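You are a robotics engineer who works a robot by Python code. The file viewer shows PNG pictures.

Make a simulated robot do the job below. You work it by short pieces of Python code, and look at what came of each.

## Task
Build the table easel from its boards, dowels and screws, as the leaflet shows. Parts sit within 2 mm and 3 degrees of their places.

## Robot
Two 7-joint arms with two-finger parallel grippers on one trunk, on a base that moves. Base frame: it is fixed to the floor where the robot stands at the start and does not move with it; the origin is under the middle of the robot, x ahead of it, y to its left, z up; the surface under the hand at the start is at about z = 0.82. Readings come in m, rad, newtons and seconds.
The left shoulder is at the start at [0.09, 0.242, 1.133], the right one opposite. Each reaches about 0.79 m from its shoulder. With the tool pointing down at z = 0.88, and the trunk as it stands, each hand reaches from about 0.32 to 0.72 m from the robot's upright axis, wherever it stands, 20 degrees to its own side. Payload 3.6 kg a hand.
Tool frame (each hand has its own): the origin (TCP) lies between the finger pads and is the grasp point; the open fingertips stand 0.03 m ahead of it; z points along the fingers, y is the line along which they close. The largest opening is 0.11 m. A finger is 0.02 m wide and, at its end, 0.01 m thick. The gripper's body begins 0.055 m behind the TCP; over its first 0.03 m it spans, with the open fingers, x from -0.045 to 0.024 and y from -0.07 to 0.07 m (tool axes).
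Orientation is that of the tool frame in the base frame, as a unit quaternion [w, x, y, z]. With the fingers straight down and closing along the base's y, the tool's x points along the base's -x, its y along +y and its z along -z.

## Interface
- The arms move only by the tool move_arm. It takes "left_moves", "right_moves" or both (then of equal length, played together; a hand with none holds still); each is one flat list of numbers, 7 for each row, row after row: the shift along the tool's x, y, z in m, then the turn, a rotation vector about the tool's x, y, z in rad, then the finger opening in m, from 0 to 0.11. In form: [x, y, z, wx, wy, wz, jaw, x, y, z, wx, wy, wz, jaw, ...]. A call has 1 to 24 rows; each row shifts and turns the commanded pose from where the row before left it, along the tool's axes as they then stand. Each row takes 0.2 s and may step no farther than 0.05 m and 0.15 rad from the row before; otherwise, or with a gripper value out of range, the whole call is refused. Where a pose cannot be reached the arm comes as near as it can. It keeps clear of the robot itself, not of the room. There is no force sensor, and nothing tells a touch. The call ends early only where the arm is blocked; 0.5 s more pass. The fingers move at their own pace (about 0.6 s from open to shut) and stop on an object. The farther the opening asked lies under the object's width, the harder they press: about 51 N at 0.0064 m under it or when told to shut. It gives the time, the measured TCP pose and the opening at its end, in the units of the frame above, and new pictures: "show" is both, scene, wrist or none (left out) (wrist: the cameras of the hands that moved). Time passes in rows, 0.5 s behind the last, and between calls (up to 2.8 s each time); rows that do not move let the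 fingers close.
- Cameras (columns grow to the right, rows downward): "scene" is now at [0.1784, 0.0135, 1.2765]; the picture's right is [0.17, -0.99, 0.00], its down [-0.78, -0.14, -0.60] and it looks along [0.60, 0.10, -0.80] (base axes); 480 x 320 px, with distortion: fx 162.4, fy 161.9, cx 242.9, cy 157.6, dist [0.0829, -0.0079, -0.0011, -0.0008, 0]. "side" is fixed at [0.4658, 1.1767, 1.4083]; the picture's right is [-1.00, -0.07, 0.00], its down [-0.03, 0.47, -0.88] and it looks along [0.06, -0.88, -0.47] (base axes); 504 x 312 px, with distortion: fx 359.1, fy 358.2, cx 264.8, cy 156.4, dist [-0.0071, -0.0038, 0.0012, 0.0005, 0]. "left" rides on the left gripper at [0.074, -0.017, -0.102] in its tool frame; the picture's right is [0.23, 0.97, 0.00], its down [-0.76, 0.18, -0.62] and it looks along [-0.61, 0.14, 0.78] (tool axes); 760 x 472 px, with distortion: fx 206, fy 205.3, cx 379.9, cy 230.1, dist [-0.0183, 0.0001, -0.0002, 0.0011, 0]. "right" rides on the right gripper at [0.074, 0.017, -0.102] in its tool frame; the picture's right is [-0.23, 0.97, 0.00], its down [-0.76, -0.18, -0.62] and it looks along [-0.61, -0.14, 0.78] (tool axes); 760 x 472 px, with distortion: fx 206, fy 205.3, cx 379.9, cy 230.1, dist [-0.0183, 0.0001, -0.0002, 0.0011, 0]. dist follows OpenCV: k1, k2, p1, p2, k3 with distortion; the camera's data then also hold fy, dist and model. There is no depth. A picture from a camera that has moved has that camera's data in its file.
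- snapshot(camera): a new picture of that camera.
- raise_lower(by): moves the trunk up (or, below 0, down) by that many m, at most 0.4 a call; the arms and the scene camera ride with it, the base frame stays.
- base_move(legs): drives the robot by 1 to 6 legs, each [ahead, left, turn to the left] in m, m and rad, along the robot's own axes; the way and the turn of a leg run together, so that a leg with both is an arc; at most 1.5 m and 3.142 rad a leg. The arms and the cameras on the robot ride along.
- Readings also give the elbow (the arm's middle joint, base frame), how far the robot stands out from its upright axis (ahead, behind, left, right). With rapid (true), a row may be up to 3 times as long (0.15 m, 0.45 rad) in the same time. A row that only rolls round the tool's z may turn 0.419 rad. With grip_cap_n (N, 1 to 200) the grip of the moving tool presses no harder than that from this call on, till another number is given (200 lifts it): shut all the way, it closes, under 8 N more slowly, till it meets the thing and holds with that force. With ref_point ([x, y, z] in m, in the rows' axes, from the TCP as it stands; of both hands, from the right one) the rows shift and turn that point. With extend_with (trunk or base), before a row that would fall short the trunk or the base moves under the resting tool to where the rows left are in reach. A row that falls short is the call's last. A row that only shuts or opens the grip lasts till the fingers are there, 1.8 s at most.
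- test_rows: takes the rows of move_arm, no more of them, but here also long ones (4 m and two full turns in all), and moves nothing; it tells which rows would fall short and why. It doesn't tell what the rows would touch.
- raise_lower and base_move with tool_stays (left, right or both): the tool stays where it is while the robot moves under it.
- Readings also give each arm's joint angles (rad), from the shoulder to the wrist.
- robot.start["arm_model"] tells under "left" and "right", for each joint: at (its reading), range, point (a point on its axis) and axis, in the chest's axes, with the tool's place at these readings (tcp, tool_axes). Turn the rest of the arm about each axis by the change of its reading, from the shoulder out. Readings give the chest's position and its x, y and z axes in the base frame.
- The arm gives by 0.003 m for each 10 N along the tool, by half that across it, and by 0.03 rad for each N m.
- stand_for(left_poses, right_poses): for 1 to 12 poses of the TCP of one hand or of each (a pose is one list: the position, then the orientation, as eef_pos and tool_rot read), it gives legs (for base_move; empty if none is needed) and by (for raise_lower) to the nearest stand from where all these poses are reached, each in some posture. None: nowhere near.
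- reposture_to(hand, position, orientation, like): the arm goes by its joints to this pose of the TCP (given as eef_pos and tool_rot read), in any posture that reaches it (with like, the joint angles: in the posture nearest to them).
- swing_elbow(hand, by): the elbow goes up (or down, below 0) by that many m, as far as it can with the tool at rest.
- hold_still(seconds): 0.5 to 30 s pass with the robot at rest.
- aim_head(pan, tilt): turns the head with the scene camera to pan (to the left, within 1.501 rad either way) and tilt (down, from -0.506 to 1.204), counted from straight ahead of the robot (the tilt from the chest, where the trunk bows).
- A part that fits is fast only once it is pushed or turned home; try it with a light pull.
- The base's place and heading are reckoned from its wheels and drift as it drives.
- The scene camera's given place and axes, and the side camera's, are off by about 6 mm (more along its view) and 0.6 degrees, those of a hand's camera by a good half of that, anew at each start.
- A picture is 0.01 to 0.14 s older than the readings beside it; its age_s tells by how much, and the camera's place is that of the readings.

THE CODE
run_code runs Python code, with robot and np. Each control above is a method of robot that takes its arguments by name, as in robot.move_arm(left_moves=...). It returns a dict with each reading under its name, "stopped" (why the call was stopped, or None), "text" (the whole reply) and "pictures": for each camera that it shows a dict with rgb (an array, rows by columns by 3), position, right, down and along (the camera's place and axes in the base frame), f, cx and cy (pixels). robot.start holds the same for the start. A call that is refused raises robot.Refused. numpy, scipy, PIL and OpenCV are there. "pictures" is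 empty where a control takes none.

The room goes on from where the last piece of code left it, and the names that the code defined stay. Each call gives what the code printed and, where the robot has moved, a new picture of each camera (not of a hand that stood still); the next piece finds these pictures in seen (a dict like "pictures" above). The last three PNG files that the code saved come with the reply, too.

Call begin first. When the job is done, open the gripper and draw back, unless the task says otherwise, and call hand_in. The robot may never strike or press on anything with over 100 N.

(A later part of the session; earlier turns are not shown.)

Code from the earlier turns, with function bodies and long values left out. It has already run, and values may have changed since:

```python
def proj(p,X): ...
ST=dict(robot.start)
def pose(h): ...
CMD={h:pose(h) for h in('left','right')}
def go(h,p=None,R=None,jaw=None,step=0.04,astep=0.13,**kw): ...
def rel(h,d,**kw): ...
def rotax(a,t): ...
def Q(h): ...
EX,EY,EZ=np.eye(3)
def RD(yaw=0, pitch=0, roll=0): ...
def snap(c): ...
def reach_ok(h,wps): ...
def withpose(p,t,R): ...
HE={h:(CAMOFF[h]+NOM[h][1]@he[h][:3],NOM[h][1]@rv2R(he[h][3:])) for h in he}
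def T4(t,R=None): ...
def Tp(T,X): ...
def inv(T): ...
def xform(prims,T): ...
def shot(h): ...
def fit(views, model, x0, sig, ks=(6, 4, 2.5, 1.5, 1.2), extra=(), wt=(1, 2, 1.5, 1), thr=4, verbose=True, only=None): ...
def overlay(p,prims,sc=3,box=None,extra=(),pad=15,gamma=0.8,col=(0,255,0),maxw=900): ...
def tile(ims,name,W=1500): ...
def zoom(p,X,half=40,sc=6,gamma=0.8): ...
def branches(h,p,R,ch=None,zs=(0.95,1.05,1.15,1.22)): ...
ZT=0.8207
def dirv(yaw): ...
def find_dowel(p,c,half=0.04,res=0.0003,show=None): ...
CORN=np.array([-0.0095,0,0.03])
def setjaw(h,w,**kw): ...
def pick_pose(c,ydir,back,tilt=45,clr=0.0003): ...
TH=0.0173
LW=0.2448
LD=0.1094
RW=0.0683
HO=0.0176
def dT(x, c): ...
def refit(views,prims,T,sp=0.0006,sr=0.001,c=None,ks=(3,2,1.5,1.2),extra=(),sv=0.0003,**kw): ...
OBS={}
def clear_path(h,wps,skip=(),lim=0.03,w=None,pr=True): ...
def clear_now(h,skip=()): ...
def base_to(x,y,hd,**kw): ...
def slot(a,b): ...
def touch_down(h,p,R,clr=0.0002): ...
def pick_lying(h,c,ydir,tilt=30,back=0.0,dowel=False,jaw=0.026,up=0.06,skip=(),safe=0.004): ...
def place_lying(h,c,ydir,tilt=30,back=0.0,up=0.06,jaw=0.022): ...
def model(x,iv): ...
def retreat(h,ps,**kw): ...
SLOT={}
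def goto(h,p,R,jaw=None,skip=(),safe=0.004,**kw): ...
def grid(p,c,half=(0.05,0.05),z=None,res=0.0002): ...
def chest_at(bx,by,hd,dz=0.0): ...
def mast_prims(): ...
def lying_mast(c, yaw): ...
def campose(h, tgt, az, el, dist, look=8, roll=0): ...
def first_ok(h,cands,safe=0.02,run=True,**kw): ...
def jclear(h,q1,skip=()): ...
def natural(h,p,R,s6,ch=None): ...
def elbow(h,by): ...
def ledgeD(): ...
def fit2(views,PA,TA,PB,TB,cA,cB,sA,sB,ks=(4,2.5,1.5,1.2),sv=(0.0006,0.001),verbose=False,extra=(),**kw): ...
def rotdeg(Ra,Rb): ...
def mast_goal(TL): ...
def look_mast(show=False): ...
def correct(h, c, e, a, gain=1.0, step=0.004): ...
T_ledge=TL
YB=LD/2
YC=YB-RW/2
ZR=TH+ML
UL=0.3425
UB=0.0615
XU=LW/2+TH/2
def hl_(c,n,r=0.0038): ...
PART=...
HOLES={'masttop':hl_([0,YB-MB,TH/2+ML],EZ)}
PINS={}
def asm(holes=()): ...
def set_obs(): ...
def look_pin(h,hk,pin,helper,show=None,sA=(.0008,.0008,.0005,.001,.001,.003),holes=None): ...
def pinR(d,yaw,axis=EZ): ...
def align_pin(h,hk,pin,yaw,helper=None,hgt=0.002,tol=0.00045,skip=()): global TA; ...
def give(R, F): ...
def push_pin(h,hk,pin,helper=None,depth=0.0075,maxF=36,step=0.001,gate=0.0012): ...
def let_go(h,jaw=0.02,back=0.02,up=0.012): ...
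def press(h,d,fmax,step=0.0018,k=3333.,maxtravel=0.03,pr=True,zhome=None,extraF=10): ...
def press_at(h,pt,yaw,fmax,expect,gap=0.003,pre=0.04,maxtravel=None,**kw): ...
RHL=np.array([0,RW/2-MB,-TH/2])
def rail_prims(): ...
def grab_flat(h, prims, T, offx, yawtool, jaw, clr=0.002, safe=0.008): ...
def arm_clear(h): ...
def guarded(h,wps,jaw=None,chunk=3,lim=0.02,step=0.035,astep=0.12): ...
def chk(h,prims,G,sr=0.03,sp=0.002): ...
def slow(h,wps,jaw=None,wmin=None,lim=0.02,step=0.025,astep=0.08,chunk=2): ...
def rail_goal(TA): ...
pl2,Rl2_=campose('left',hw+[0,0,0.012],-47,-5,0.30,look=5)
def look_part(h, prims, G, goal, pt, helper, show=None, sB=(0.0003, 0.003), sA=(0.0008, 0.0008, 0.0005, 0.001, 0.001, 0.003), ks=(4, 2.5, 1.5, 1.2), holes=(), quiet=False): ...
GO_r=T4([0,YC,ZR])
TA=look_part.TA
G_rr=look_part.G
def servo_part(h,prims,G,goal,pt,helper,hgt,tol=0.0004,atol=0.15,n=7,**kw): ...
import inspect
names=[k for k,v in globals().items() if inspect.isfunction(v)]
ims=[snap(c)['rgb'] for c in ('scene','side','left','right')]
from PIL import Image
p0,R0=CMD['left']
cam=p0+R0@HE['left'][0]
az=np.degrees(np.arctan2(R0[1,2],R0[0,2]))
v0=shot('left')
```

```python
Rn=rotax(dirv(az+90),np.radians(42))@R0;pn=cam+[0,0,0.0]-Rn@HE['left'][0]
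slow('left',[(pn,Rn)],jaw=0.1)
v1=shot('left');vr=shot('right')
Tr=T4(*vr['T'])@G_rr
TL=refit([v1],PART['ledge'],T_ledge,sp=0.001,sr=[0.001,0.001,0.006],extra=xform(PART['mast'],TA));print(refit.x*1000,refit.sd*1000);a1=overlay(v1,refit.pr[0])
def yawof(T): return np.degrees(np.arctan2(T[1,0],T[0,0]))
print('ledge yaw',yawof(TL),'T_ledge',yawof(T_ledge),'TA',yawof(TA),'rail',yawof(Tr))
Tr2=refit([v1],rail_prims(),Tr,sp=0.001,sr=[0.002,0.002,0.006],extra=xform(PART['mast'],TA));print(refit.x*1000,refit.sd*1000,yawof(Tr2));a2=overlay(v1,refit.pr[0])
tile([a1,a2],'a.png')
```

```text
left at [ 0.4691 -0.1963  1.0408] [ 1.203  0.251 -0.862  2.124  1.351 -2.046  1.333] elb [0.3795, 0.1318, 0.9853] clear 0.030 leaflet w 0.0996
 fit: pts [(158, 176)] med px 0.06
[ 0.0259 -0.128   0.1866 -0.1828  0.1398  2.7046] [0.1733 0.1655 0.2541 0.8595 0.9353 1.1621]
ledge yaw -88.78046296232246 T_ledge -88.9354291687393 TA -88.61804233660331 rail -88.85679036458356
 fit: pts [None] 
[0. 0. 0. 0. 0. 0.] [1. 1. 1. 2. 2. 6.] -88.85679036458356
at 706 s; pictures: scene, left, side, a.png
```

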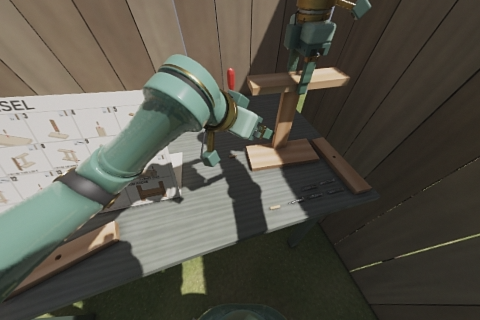

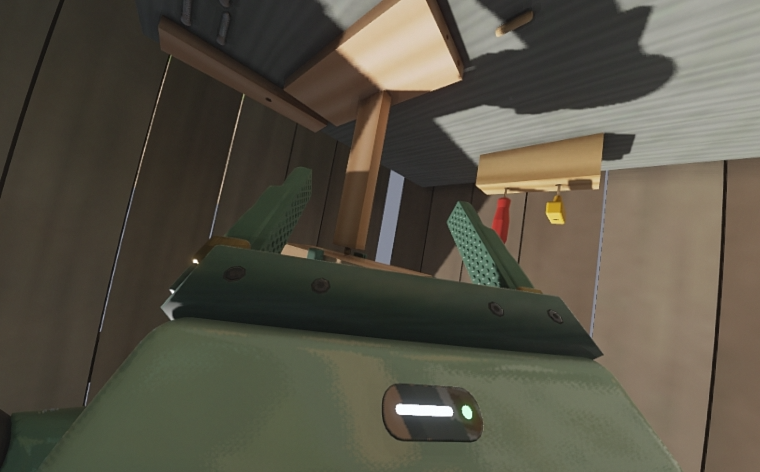

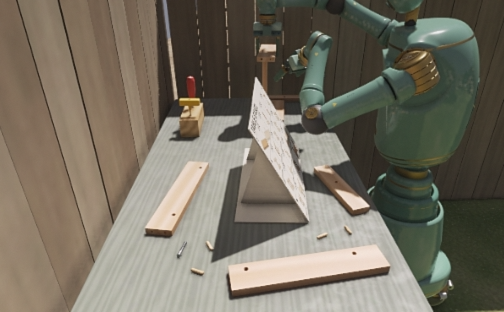

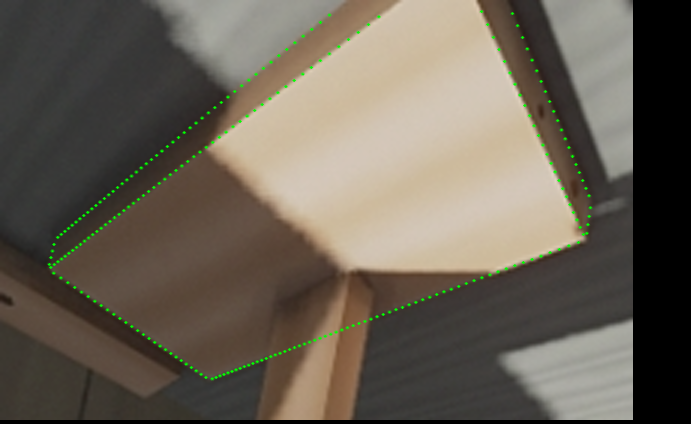

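```python
top=Tp(TA,HOLES['masttop'][1])
TA=dT(np.r_[0,0,0,0,0,np.radians(-88.85-yawof(TA))],top)@TA;print(yawof(TA))
slow('left',[(pl2,Rl2_)],jaw=0.06)
sA0=(.0008,.0008,.0005,.001,.001,.0005)
e,a,lag=look_part('right',rail_prims(),G_rr,GO_r,RHL,'left',show='a.png',sA=sA0)
v=look_part.views[1];tile([overlay(v,fit2.pr[1],sc=7,box=tuple(int(x) for x in np.r_[proj(v,top)-45,proj(v,top)+45]),gamma=0.6),zoom(v,top,45,7,0.6)],'b.png')
```

```text
-88.85
left at [ 0.4539 -0.1802  1.1223] [ 0.927  0.342 -0.791  2.396  0.499 -1.335  1.033] elb [0.3339, 0.1689, 0.9224] clear 0.042 table w 0.0599
  need mm [  0.3    0.01 -13.73] deg [-0.14 -0.1   0.04] asm [-0.  -0.3 -0.3  0.1 -0.   0. ] inhand [ 0.   0.3  0.2  1.1  1.9 -0.5] lag [ 0.1 -0.2 -0.5]
at 710 s; pictures: scene, left, side, a.png, b.png
```

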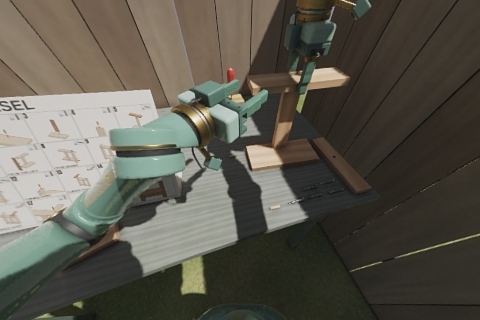

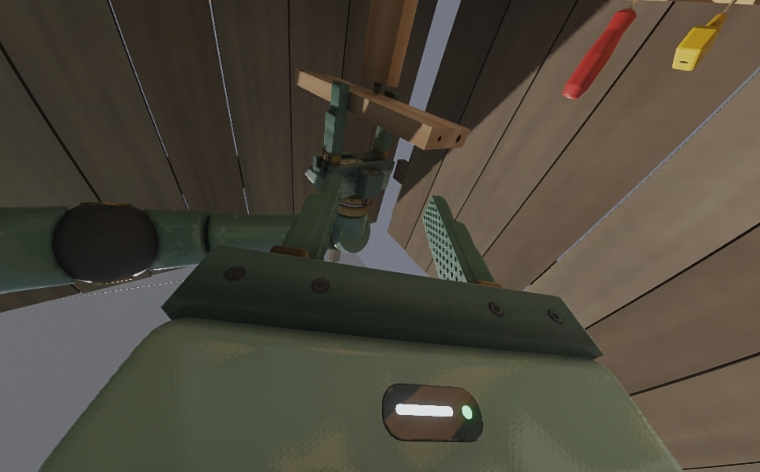

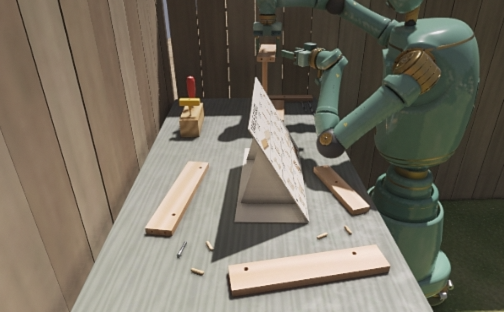

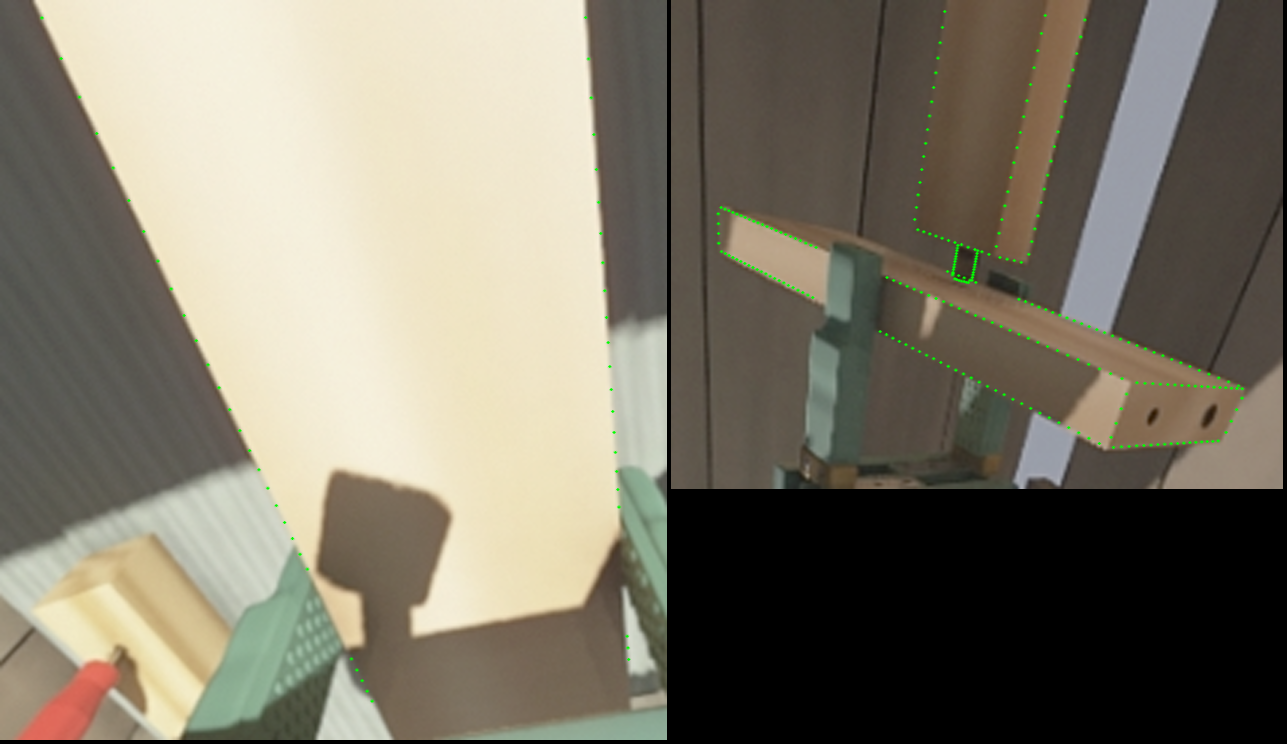

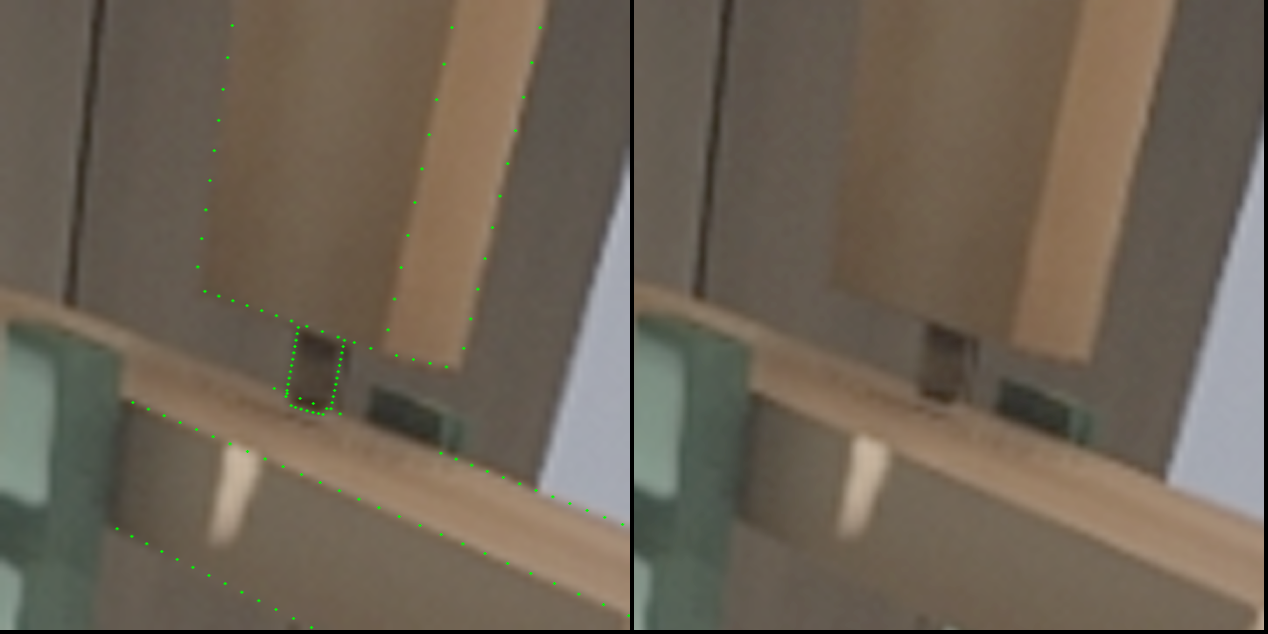

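```python
def push_part(h,prims,G,goal,pt,helper,maxF=40,step=0.0015,gate=0.0105,n=16,stop=0.0004,**kw):
    e,a,lag0=look_part(h,prims,G,goal,pt,helper,quiet=True,**kw);log=[];c0=CMD[h][0].copy();g0=-e[2];s_=0
    for i in range(n):
        s_+=step;go(h,c0-EZ*s_,quiet=True,check=False)
        e,a,lag=look_part(h,prims,G,goal,pt,helper,show='b.png',quiet=True,**kw);F=(lag[2]-lag0[2])*3333;gap=-e[2]
        log.append((round(gap*1000,1),round(F),(e[:2]*1000).round(1).tolist(),round(a[2],2)))
        if gap<stop or F>maxF or (F>14 and gap>gate):break
    print('  (gap,N,lat,yaw)',log,'deg',a.round(2),'inhand',(fit2.x[6:12]*1000).round(1))
    push_part.rest=c0-EZ*(s_-F/3333);return gap,F
push_part('right',rail_prims(),G_rr,GO_r,RHL,'left',maxF=30,sA=sA0,sB=(.0005,.004))
```

```text
(gap,N,lat,yaw) [(np.float64(12.5), 6, [0.5, -0.3], np.float64(0.08)), (np.float64(10.8), 3, [0.1, 1.0], np.float64(0.06)), (np.float64(9.0), 3, [-0.1, 0.4], np.float64(0.09)), (np.float64(9.0), 7, [0.4, 0.1], np.float64(0.09)), (np.float64(8.3), 9, [0.5, 0.1], np.float64(0.14)), (np.float64(7.4), 11, [0.3, 0.1], np.float64(0.13)), (np.float64(6.7), 13, [0.2, -0.2], np.float64(0.09)), (np.float64(6.1), 17, [0.2, 0.2], np.float64(0.12)), (np.float64(3.5), 17, [-0.2, 0.1], np.float64(0.14)), (np.float64(3.2), 20, [0.1, -0.2], np.float64(0.11)), (np.float64(3.5), 24, [0.0, -0.1], np.float64(0.16)), (np.float64(3.5), 29, [0.1, -0.2], np.float64(0.14)), (np.float64(2.4), 29, [0.8, -0.7], np.float64(0.12)), (np.float64(2.2), 34, [0.2, -0.1], np.float64(0.08))] deg [0.03 0.73 0.08] inhand [-0.1  0.   0.1  0.8 -4.  -0. ]
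at 716 s; pictures: scene, right, left, side, b.png
```

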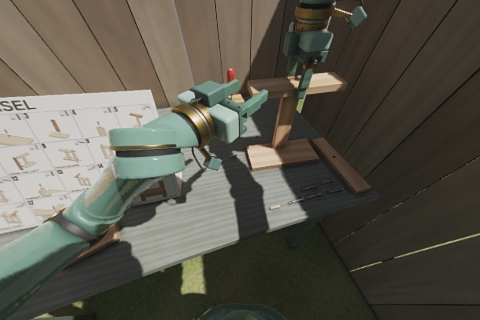

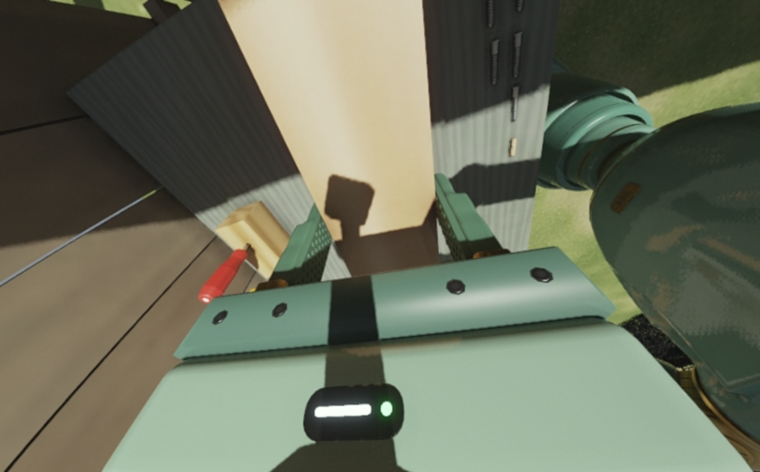

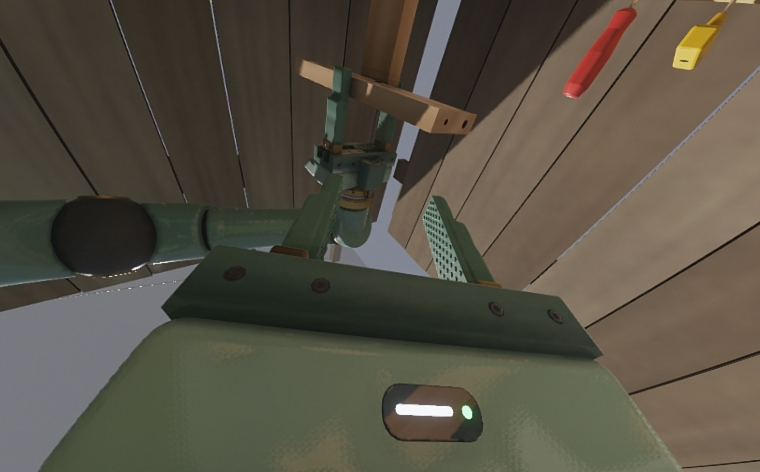

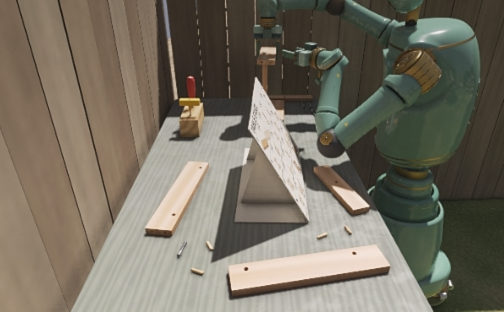

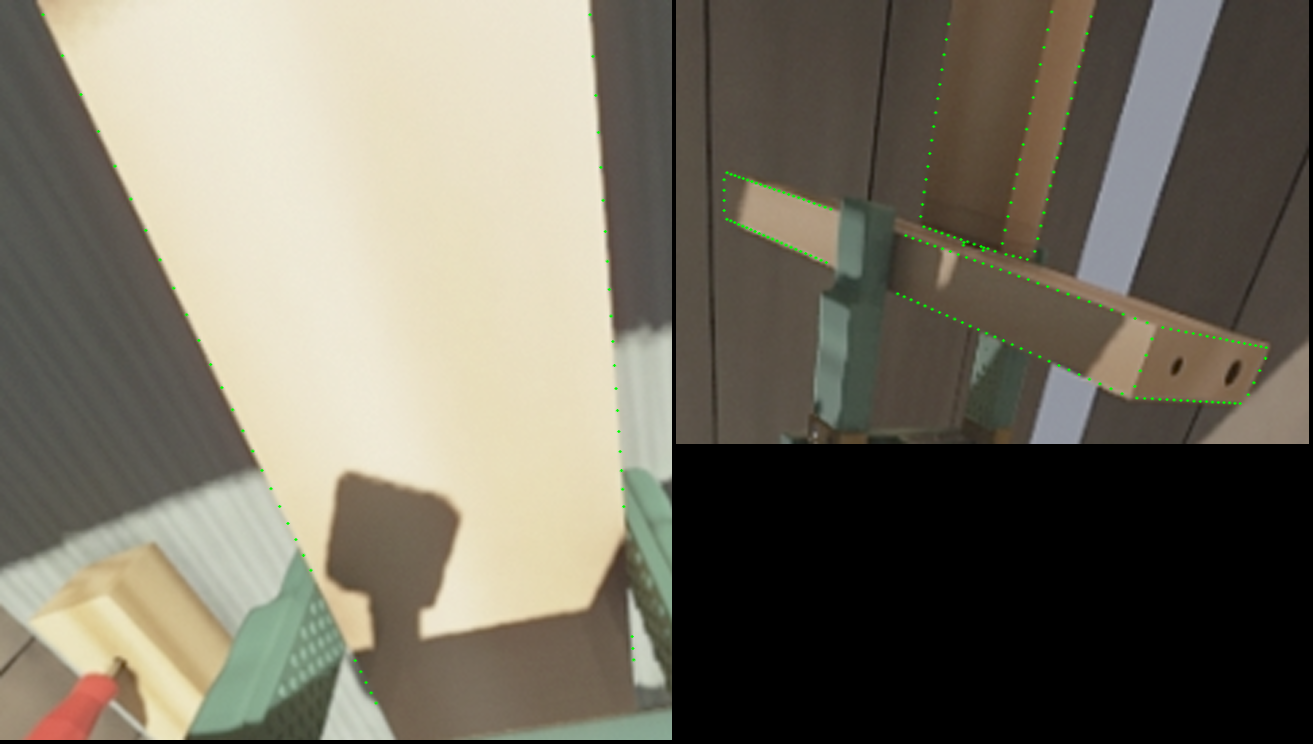

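```python
go('right',push_part.rest,quiet=True,check=False,step=0.005);setjaw('right',0.074);setjaw('right',0.09)
rel('right',[0,0,0.05],step=0.015,check=False)
OBS.pop('rail')
pt=Tp(TA@GO_r,[RHL[0],RHL[1],TH/2]);print(pt)
t,F=press_at('right',pt+[0,0,0.0022],91,72,0.0022,pre=0.03,extraF=18)
```

```text
right at [ 0.5652 -0.3409  1.1418] w 0.0897 err mm [-1.5 -0.7  0.8] deg [-0.33  0.22 -0.37]
[ 0.5782 -0.3409  1.0827]
  press (mm,N) [(1.8, 0), (3.3, 1), (3.6, 6), (3.6, 12), (3.1, 20), (3.7, 24), (3.3, 31), (3.8, 35), (4.4, 39), (4.4, 45), (4.4, 51), (4.6, 57), (4.6, 63), (5.1, 67), (5.0, 73)] end [ 0.5783 -0.3408  1.1127] drift [-1.3  1.1]
  sank 2.2 mm of 2.2 expected, 73 N
at 732 s; pictures: scene, right, left, side
```

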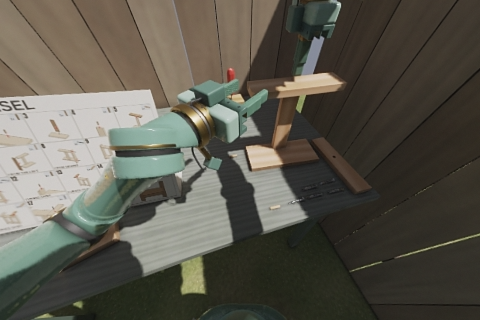

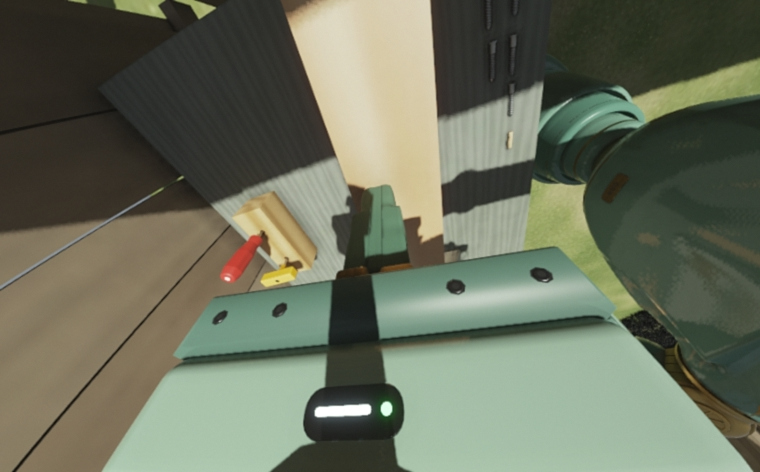

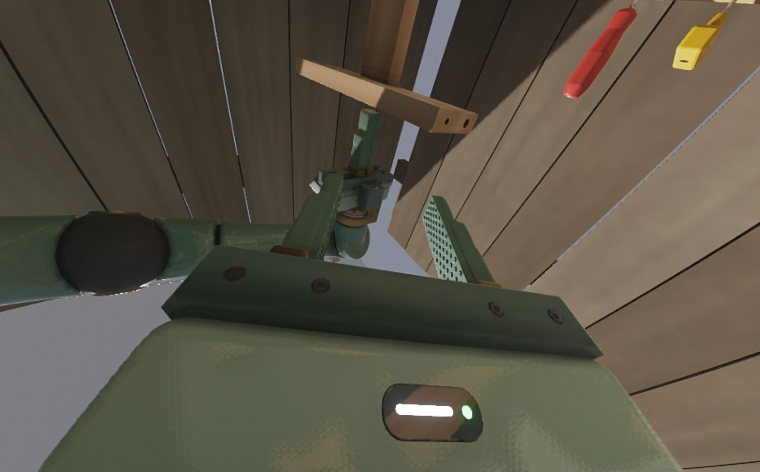

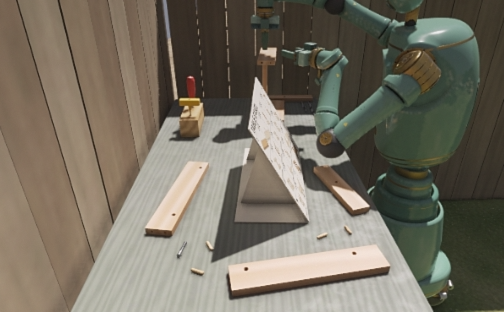

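```python
vl=shot('left');vr=shot('right')
PINS.clear();HOLES.clear()
c=Tp(TA@GO_r,RHL)
TA2,Tr2=fit2([vl,vr],asm(),TA,[('box',np.eye(4),(LW,RW,TH))],TA@GO_r,c,c,(.0008,.0008,.0005,.001,.001,.001),[.001]*3+[.008]*3)
print(fit2.x[:12]*1000); print((inv(TA2@GO_r)@Tr2)[:3,3]*1000,rotdeg((TA2@GO_r)[:3,:3],Tr2[:3,:3]))
tile([overlay(p,pr,maxw=740,gamma=0.7) for p,pr in zip([vl,vr],fit2.pr)]+[zoom(vl,c,40,8,0.55)],'a.png')
PART['rail']=[('box',GO_r.copy(),(LW,RW,TH))];set_obs()
print(PART, YB,YC,ZR,XU,UL,UB,HO)
```

```text
[ 0.7853  1.0693  0.7487  0.1049 -0.0585 -0.0281 -0.5606  2.3631  1.1442  0.6166 -6.3181  6.9995]
[-1.2394 -1.3737  0.3249] [-0.0293  0.3587 -0.4026]
{'ledge': [('box', array([[1., 0., 0., 0.],
       [0., 1., 0., 0.],
       [0., 0., 1., 0.],
       [0., 0., 0., 1.]]), (0.2448, 0.1094, 0.0173))], 'mast': [('box', array([[ 0.9999, -0.014 ,  0.    ,  0.    ],
       [ 0.014 ,  0.9999,  0.    ,  0.0316],
       [ 0.    ,  0.    ,  1.    ,  0.1224],
       [ 0.    ,  0.    ,  0.    ,  1.    ]]), (0.05, 0.0173, 0.2275))], 'rail': [('box', array([[1.    , 0.    , 0.    , 0.    ],
       [0.    , 1.    , 0.    , 0.0205],
       [0.    , 0.    , 1.    , 0.2448],
       [0.    , 0.    , 0.    , 1.    ]]), (0.2448, 0.0683, 0.0173))]} 0.0547 0.02055 0.24480000000000002 0.13105 0.3425 0.0615 0.0176
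at 732 s; pictures: a.png
```

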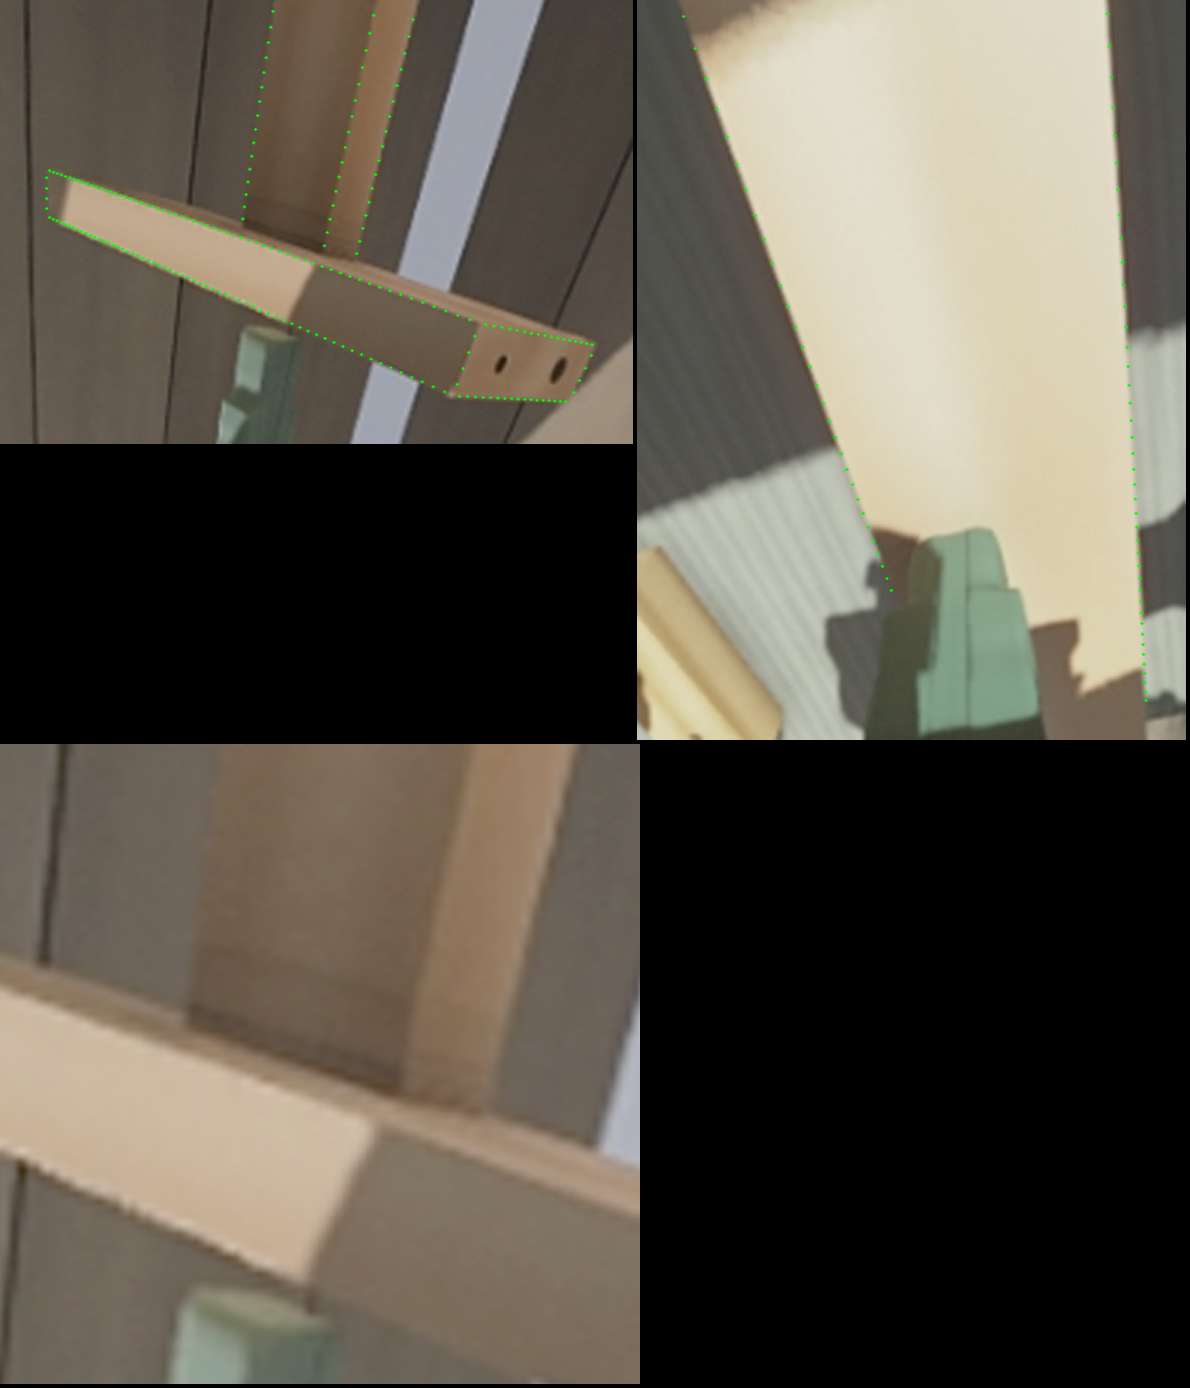

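```python
def fitparts(views,sig,T=None,sT=(.002,.002,.0005,.001,.001,.01),sv=(0.0004,0.0007),ks=(4,2.5,1.5,1.2),show='a.png',holes=(),extra=(),parts=None):
    # sig: {part:(6 sigmas in easel axes)}; other parts rigid with the frame
    T=TA if T is None else T;parts=PART if parts is None else parts;keys=list(sig);nv=len(views);cc=np.mean([v[0][1][:3,3] for v in parts.values()],0);cw=Tp(T,cc);n0=6+6*len(keys)
    def pl(x): return {k:(xform(v,dT(x[6+6*keys.index(k):12+6*keys.index(k)],v[0][1][:3,3])) if k in keys else v) for k,v in parts.items()}
    def model(x,iv):
        pr=xform([m for v in pl(x).values() for m in v]+[HOLES[k] for k in holes]+list(PINS.values()),dT(x[:6],cw)@T)
        if nv>1: pr=xform(pr,dT(x[n0+6*iv:n0+6+6*iv],views[iv]['position']))
        return pr
    s=np.r_[sT,[v for k in keys for v in sig[k]],([sv[0]]*3+[sv[1]]*3)*(nv if nv>1 else 0)]
    x=fit(views,model,np.zeros(len(s)),s,ks=ks,extra=extra)
    print('  frame',(x[:3]*1000).round(1),np.degrees(x[3:6]).round(2),'sd',(fit.sd[:3]*1000).round(1))
    for i,k in enumerate(keys): print('  ',k,(x[6+6*i:9+6*i]*1000).round(2),np.degrees(x[9+6*i:12+6*i]).round(2),'sd',(fit.sd[6+6*i:9+6*i]*1000).round(2),np.degrees(fit.sd[9+6*i:12+6*i]).round(2))
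    fitparts.pr=[model(x,i) for i in range(nv)];fitparts.parts=pl(x);fitparts.x=x
    if show: tile([overlay(p,pr,maxw=730 if nv<5 else 490,gamma=0.7,extra=extra) for p,pr in zip(views,fitparts.pr)],show)
    return dT(x[:6],cw)@T
VV=[vl]
rel('right',[0,0,0.06],quiet=True)
goto('right',[0.50,-0.46,1.17],RD(75,0),jaw=0.1,safe=0.02);VV.append(shot('right'))
goto('right',[0.43,-0.47,1.05],RD(55,20),safe=0.02);VV.append(shot('right'))
T2=fitparts(VV,{'rail':[.001]*3+[.008]*3,'mast':[.0005]*3+[.004,.004,.015]})
```

```text
right at [ 0.5004 -0.4627  1.1687] w 0.0999 err mm [ 0.4 -2.7 -1.3] deg [ 0.14 -0.18  0.46]
  near {'asm': (0.016, 'hand', [0.46, -0.46, 1.11])}
Traceback (most recent call last):
  File "code114", line 19, in <module>
    goto('right',[0.43,-0.47,1.05],RD(55,20),safe=0.02);VV.append(shot('right'))
    ~~~~^^^^^^^^^^^^^^^^^^^^^^^^^^^^^^^^^^^^^^^^^^^^^^^
  File "code60", line 15, in goto
    raise Halt(msgs)
Halt: ['clearance 0.016', 'right hand would fall short: row 20, 21, 22, 23, 24 (row 20: joint 7 at its end (1 is at the shoulder); short by 0.003 m and 0.105 rad; another posture of the a']
at 735 s; pictures: scene, right, side
```

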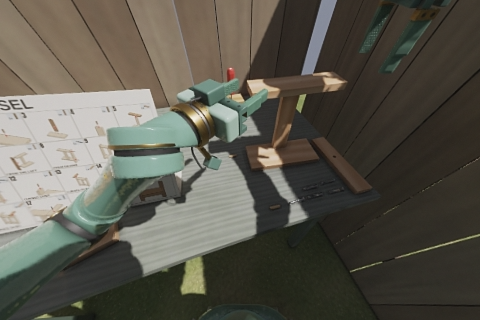

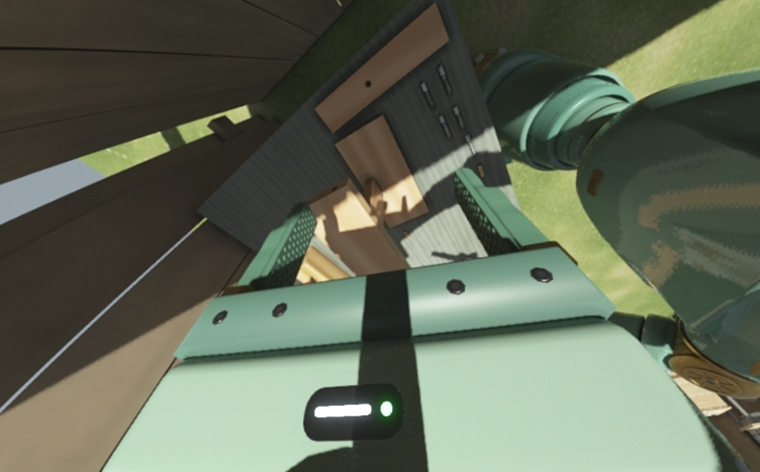

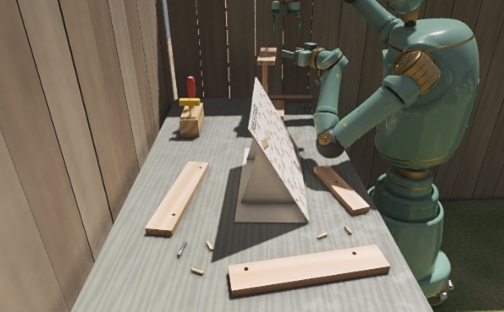

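```python
goto('right',[0.50,-0.34,1.18],RD(75,0),safe=0.02);VV.append(shot('right'))
T2=fitparts(VV,{'rail':[.001]*3+[.008]*3,'mast':[.0005]*3+[.004,.004,.015]})
print(ST['trunk travel left (down, up)'],ST['chest position'],Q('right'))
```

```text
right at [ 0.4984 -0.3401  1.1782] w 0.0999 err mm [-1.6 -0.1 -1.8] deg [ 0.14 -0.18  0.46]
 fit: pts [(163, 170), (251, 289), (313, 333)] med px 0.16
  frame [-0.1  2.4  0.2] [-0.02 -0.01  0.1 ] sd [0.3 0.3 0.3]
   rail [-0.4  -0.26  0.73] [0.05 0.05 0.4 ] sd [0.27 0.28 0.36] [0.16 0.08 0.09]
   mast [ 0.11  0.26 -0.  ] [-0.01  0.09  0.05] sd [0.25 0.25 0.5 ] [0.16 0.15 0.33]
[-0.25, 0.513] [0.0469, -0.1136, 1.1351] [ 2.487  0.346 -2.026  1.203 -1.583  2.051  1.703]
at 736 s; pictures: scene, right, side, a.png
```

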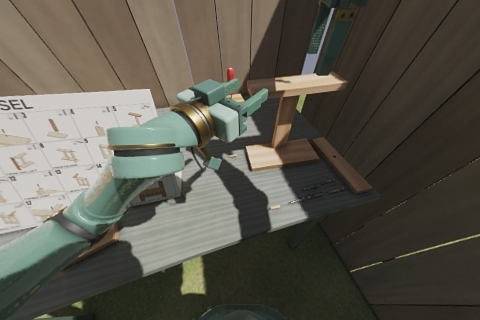

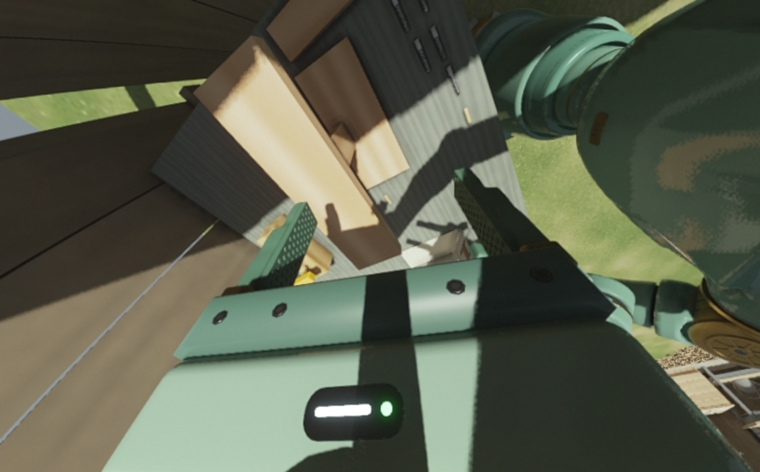

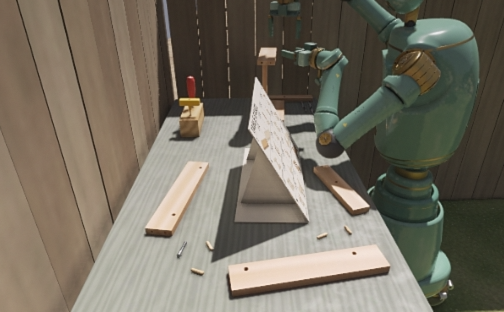

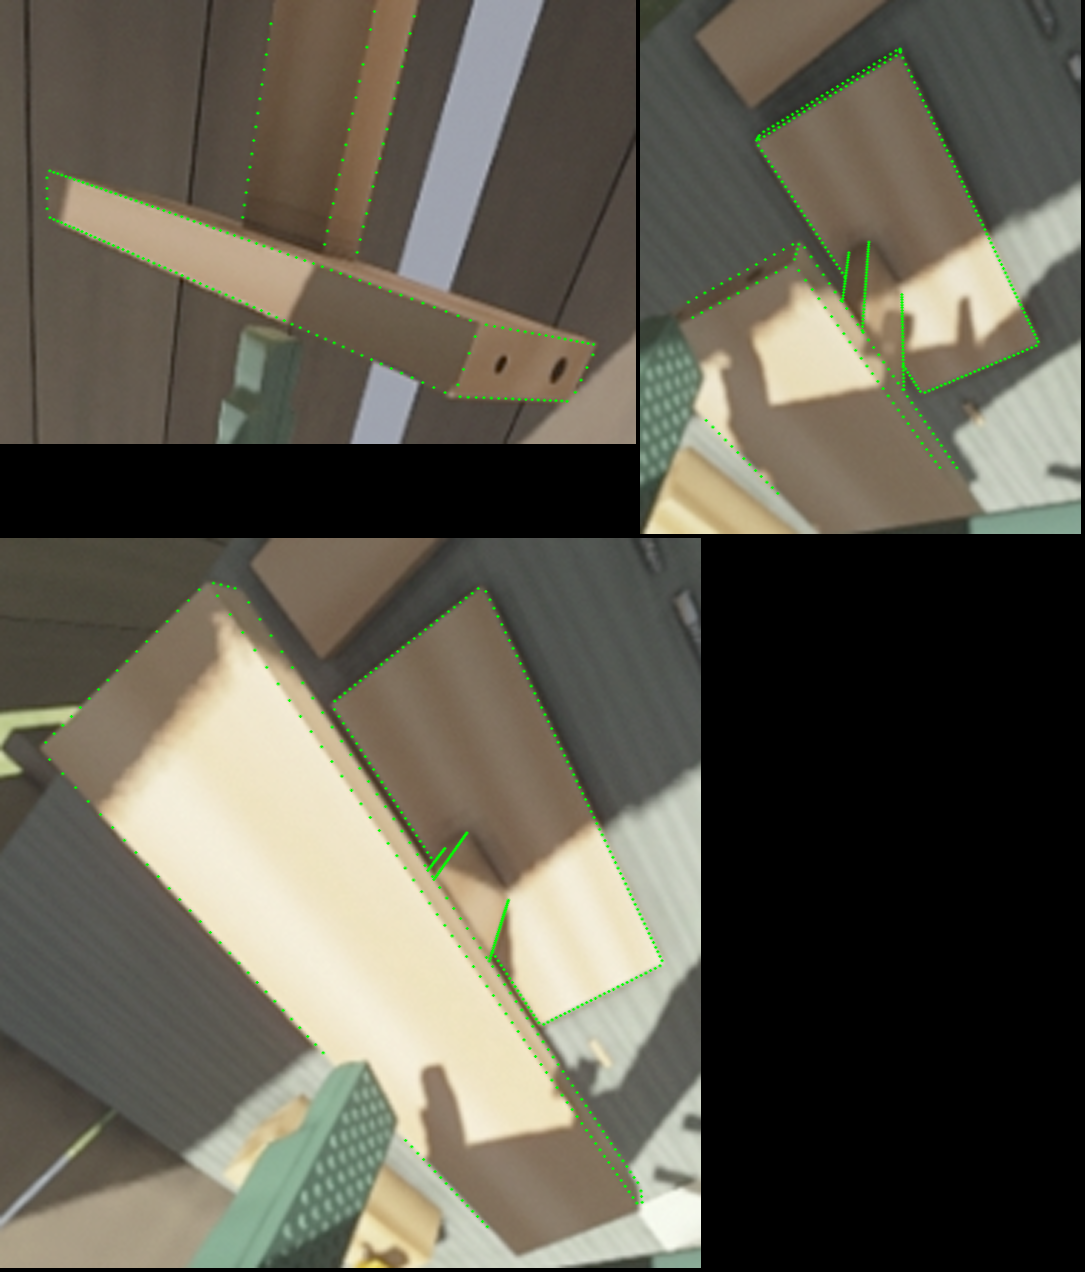

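```python
TA=T2;PART['rail']=xform(PART['rail'],dT(np.r_[0,0,0,0,0,np.radians(0.4)],np.array([0,0.0316,ZR])));set_obs()
print(SLOT)
f=find_dowel(VV[-1],(0.57,-0.155),half=0.03);print(f)
f=find_dowel(v1,(0.57,-0.155),half=0.03);print(f)
am=robot.start['arm_model'];print([j['range'] for j in am['left']['joints']] if 'joints' in am['left'] else am['left'])
for h in('left','right'):
  for yd,tl in((-90,20),(-90,30),(90,-20)):
    p,R=pick_pose(f[0],yd,0,tl);print(h,yd,tl,p);branches(h,p,R)
```

```text
{'s1': array([ 0.3743, -0.4505,  0.    ]), 's2': array([ 0.4071, -0.4467,  0.    ]), 's3': array([ 0.3667, -0.386 ,  0.    ]), 's4': array([ 0.3995, -0.3821,  0.    ]), 's5': array([ 0.3591, -0.3214,  0.    ]), 'd1': array([ 0.3849, -0.258 ,  0.    ]), 'd0': array([ 0.57 , -0.155,  0.   ]), 'd2': array([ 0.3521, -0.2618,  0.    ])}
(array([ 0.5691, -0.1625]), np.float64(94.59992641208562), 32.0, 323)
(array([ 0.5694, -0.1633]), np.float64(93.82385759147643), 31.1, 218)
{'at': [2.05321, 1.17932, -1.37654, 2.22023, 2.83232, -2.36597, 1.99386], 'range': [[-1.15192, 2.96706], [-0.40143, 2.56563], [-2.56563, 2.56563], [0.03491, 2.51327], [-2.86234, 2.86234], [-2.86234, 2.86234], [-3.00197, 3.00197]], 'point': [[0.0194, 0.1735, 0.0002], [0.0194, 0.2416, 0.0002], [0.051, 0.3281, 0.0168], [0.1456, 0.519, 0.0728], [0.1996, 0.4549, 0.1209], [0.2709, 0.287, 0.1923], [0.2817, 0.287, 0.1384]], 'axis': [[0.0, -1.0, -0.0001], [-0.4644, -0.0001, 0.8857], [-0.3379, -0.9243, -0.1773], [0.6136, -0.0736, -0.7861], [-0.364, 0.8572, -0.3643], [-0.8729, 0.3551, 0.3347], [-0.197, 0.0004, 0.9804]], 'slides': [False, False, False, False, False, False, False], 'tcp': [0.3083, 0.287, 0.006], 'tool_axes': [[-0.9804, -0.0008, -0.1969], [-0.0007, 1.0, -0.0005], [0.197, -0.0004, -0.9804]], 'A': array([[ 0.    ,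 -1.    , -0.0001],
       [-0.4644, -0.0001,  0.8856],
       [-0.3379, -0.9243, -0.1773],
       [ 0.6136, -0.0736, -0.7861],
       [-0.364 ,  0.8572, -0.3643],
       [-0.8729,  0.3551,  0.3347],
       [-0.197 ,  0.0004,  0.9804]]), 'P': array([[0.0194, 0.1735, 0.0002],
       [0.0194, 0.2416, 0.0002],
       [0.051 , 0.3281, 0.0168],
       [0.1456, 0.519 , 0.0728],
       [0.1996, 0.4549, 0.1209],
       [0.2709, 0.287 , 0.1923],
       [0.2817, 0.287 , 0.1384]]), 'lo': array([-1.1519, -0.4014, -2.5656,  0.0349, -2.8623, -2.8623, -3.002 ]), 'hi': array([2.9671, 2.5656, 2.5656, 2.5133, 2.8623, 2.8623, 3.002 ]), 'R0': array([[-0.9804, -0.0007,  0.197 ],
       [-0.0008,  1.    , -0.0004],
       [-0.197 , -0.0005, -0.9804]])}
left -90 20 [ 0.5694 -0.162   0.8524]
  s6 1 mg 0.73 [ 1.58  0.32 -1.58  1.24 -1.92  1.34 -0.9 ] elb [0.41 0.14 1.07]
  s6 1 mg 0.46 [ 1.87  0.25 -2.1   1.24 -1.33  0.97 -0.88] elb [0.42 0.12 1.15]
  s6 1 mg 0.38 [ 1.28  0.25 -1.06  1.24 -2.48  1.73 -1.12] elb [0.39 0.13 1.  ]
  s6 1 mg 0.22 [ 0.96 -0.19 -0.21  1.24  2.61  2.35 -1.88] elb [0.32 0.02 0.93]
  s6 -1 mg 0.31 [ 1.94  0.2  -2.25  1.24  2.48 -0.88  2.67] elb [0.42 0.11 1.17]
  s6 -1 mg 0.08 [ 0.95 -0.3  -0.04  1.24  1.05 -2.41  2.92] elb [ 0.31 -0.01  0.93]
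  s6 -1 mg 0.06 [ 1.67  0.32 -1.74  1.24  2.06 -1.22  2.94] elb [0.42 0.14 1.1 ]
left -90 30 [ 0.5694 -0.1565  0.8517]
  s6 1 mg 0.82 [ 1.54  0.42 -1.58  1.31 -1.76  1.14 -0.93] elb [0.41 0.17 1.06]
  s6 1 mg 0.56 [ 1.22  0.34 -1.03  1.31 -2.31  1.55 -1.1 ] elb [0.38 0.16 0.99]
  s6 1 mg 0.44 [ 1.86  0.34 -2.12  1.31 -1.13  0.78 -0.98] elb [0.42 0.15 1.14]
  s6 1 mg 0.18 [ 0.9  -0.22 -0.04  1.31  2.66  2.31 -1.96] elb [0.31 0.02 0.92]
  s6 -1 mg 0.44 [ 1.86  0.34 -2.12  1.31  2.41 -0.78  2.56] elb [0.42 0.15 1.14]
  s6 -1 mg 0.16 [ 1.54  0.42 -1.58  1.31  2.   -1.14  2.84] elb [0.41 0.17 1.06]
  s6 -1 mg 0.15 [ 0.9  -0.25  0.    1.31  1.17 -2.33  2.85] elb [0.31 0.01 0.92]
  s6 -1 mg 0.05 [ 1.22  0.34 -1.03  1.31  1.75 -1.55  2.95] elb [0.38 0.16 0.99]
left 90 -20 [ 0.5694 -0.1441  0.8459]
  s6 1 mg 0.78 [ 1.54  0.37 -1.55  1.28 -1.96  1.35  2.22] elb [0.41 0.16 1.06]
  s6 1 mg 0.48 [ 1.85  0.3  -2.09  1.28 -1.37  0.97  2.26] elb [0.42 0.14 1.14]
  s6 1 mg 0.35 [ 1.24  0.29 -1.02  1.28 -2.51  1.76  1.99] elb [0.38 0.14 0.99]
  s6 1 mg 0.24 [ 0.94 -0.14 -0.21  1.28  2.63  2.37  1.24] elb [0.32 0.03 0.92]
  s6 -1 mg 0.78 [ 1.54  0.37 -1.55  1.28  1.95 -1.35 -0.16] elb [0.41 0.16 1.06]
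  s6 -1 mg 0.69 [ 1.24  0.29 -1.02  1.28  1.71 -1.76 -0.06] elb [0.38 0.14 0.99]
  s6 -1 mg 0.48 [ 1.03  0.08 -0.55  1.28  1.49 -2.14 -0.05] elb [0.35 0.09 0.94]
  s6 -1 mg 0.48 [ 1.85  0.3  -2.09  1.28  2.29 -0.97 -0.37] elb [0.42 0.14 1.14]
right -90 20 [ 0.5694 -0.162   0.8524]
  s6 1 none
  s6 -1 none
right -90 30 [ 0.5694 -0.1565  0.8517]
  s6 1 none
  s6 -1 none
right 90 -20 [ 0.5694 -0.1441  0.8459]
  s6 1 none
  s6 -1 none
at 736 s; pictures: none, as the robot has not moved
```

```python
def pick_pose(c,ydir,back,tilt=45,clr=0.0003):
    R=RD(ydir+180,-tilt);g=np.array([c[0],c[1],ZT+clr])-dirv(ydir)*back
    return g-R@(CORN*[1 if tilt>=0 else -1,1,1]),R
SLOT.update(d3=slot(0.045,0.35),d4=slot(0.078,0.35),d5=slot(0.045,0.395),d6=slot(0.078,0.395),s6=slot(0.078,0.245))
goto('right',[0.42,-0.44,1.18],RD(75,0),safe=0.02)
c0=np.array([0.5693,-0.163])
p,R=pick_pose(c0,94,-0.007,-14)
w=first_ok('left',[[([0.47,-0.14,1.0],RD(-70,45)),(p+[0,0,0.05],R)]],safe=0.015,run=False)
slow('left',w,jaw=0.026,lim=0.012)
```

```text
right at [ 0.4185 -0.4438  1.1784] w 0.0999 err mm [-1.5 -3.8 -1.6] deg [ 0.14 -0.18  0.46]
ok, clearance 0.022
left at [ 0.5669 -0.159   0.9068] [ 1.459  0.26  -1.189  1.281  1.878 -1.861  0.187] elb [0.4082, 0.1276, 1.0486] clear 0.019 leaflet w 0.0258
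at 747 s; pictures: scene, right, left, side
```

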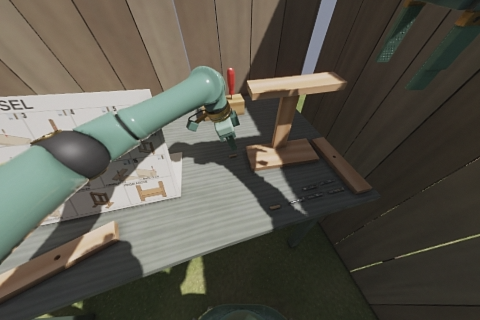

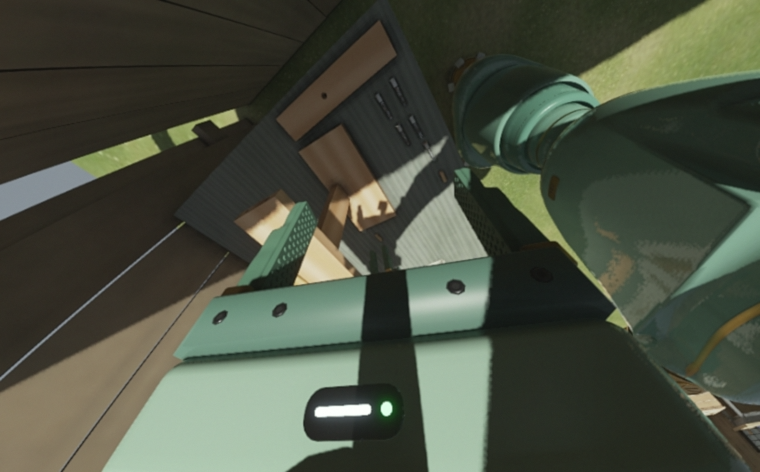

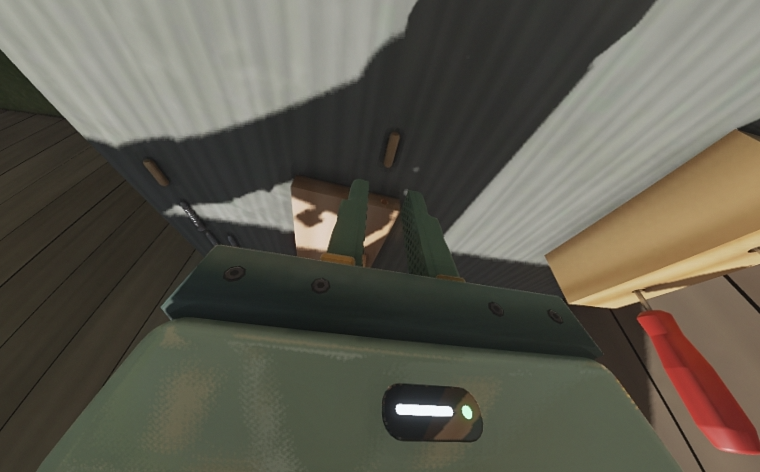

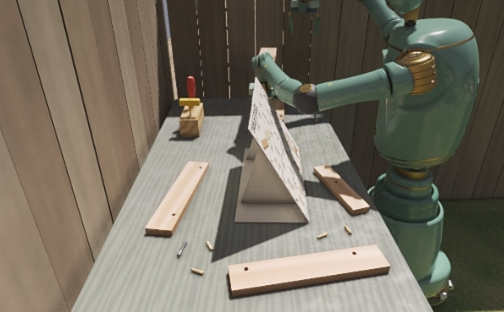

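```python
ims=pick_lying('left',c0,94,tilt=-14,back=-0.007,dowel=True,up=0.04);print(arm_clear('left'))
p,R=pick_pose(SLOT['d1'],96.7,-0.007,-14)
w=first_ok('left',[[([0.50,-0.165,0.90],None),(p+[0,0,0.04],R)]],safe=0.01,run=False)
slow('left',w,lim=0.012)
ims+=place_lying('left',SLOT['d1'],96.7,tilt=-14,back=-0.007,up=0.04)
tile(ims,'a.png');print(find_dowel(shot('left'),SLOT['d1'],half=0.025))
```

```text
near {'leaflet': (0.013, 'fore', [0.57, -0.16, 0.89])}
  near {'leaflet': (0.006, 'fore', [0.57, -0.16, 0.87])}
  dowel (array([ 0.5692, -0.1629]), np.float64(95.73593355797222), 33.0, 227)
  picked, width 0.0058 0.0058
(0.009916639192742216, 'leaflet')
ok, clearance 0.028
left at [ 0.3861 -0.2551  0.8892] [ 1.422  0.108 -1.396  1.733  1.758 -1.834  0.852] elb [0.4005, 0.0777, 1.0319] clear 0.051 leaflet w 0.0058
(array([ 0.3859, -0.2586]), np.float64(96.20577764367617), 31.1, 223)
at 760 s; pictures: scene, left, side, a.png
```

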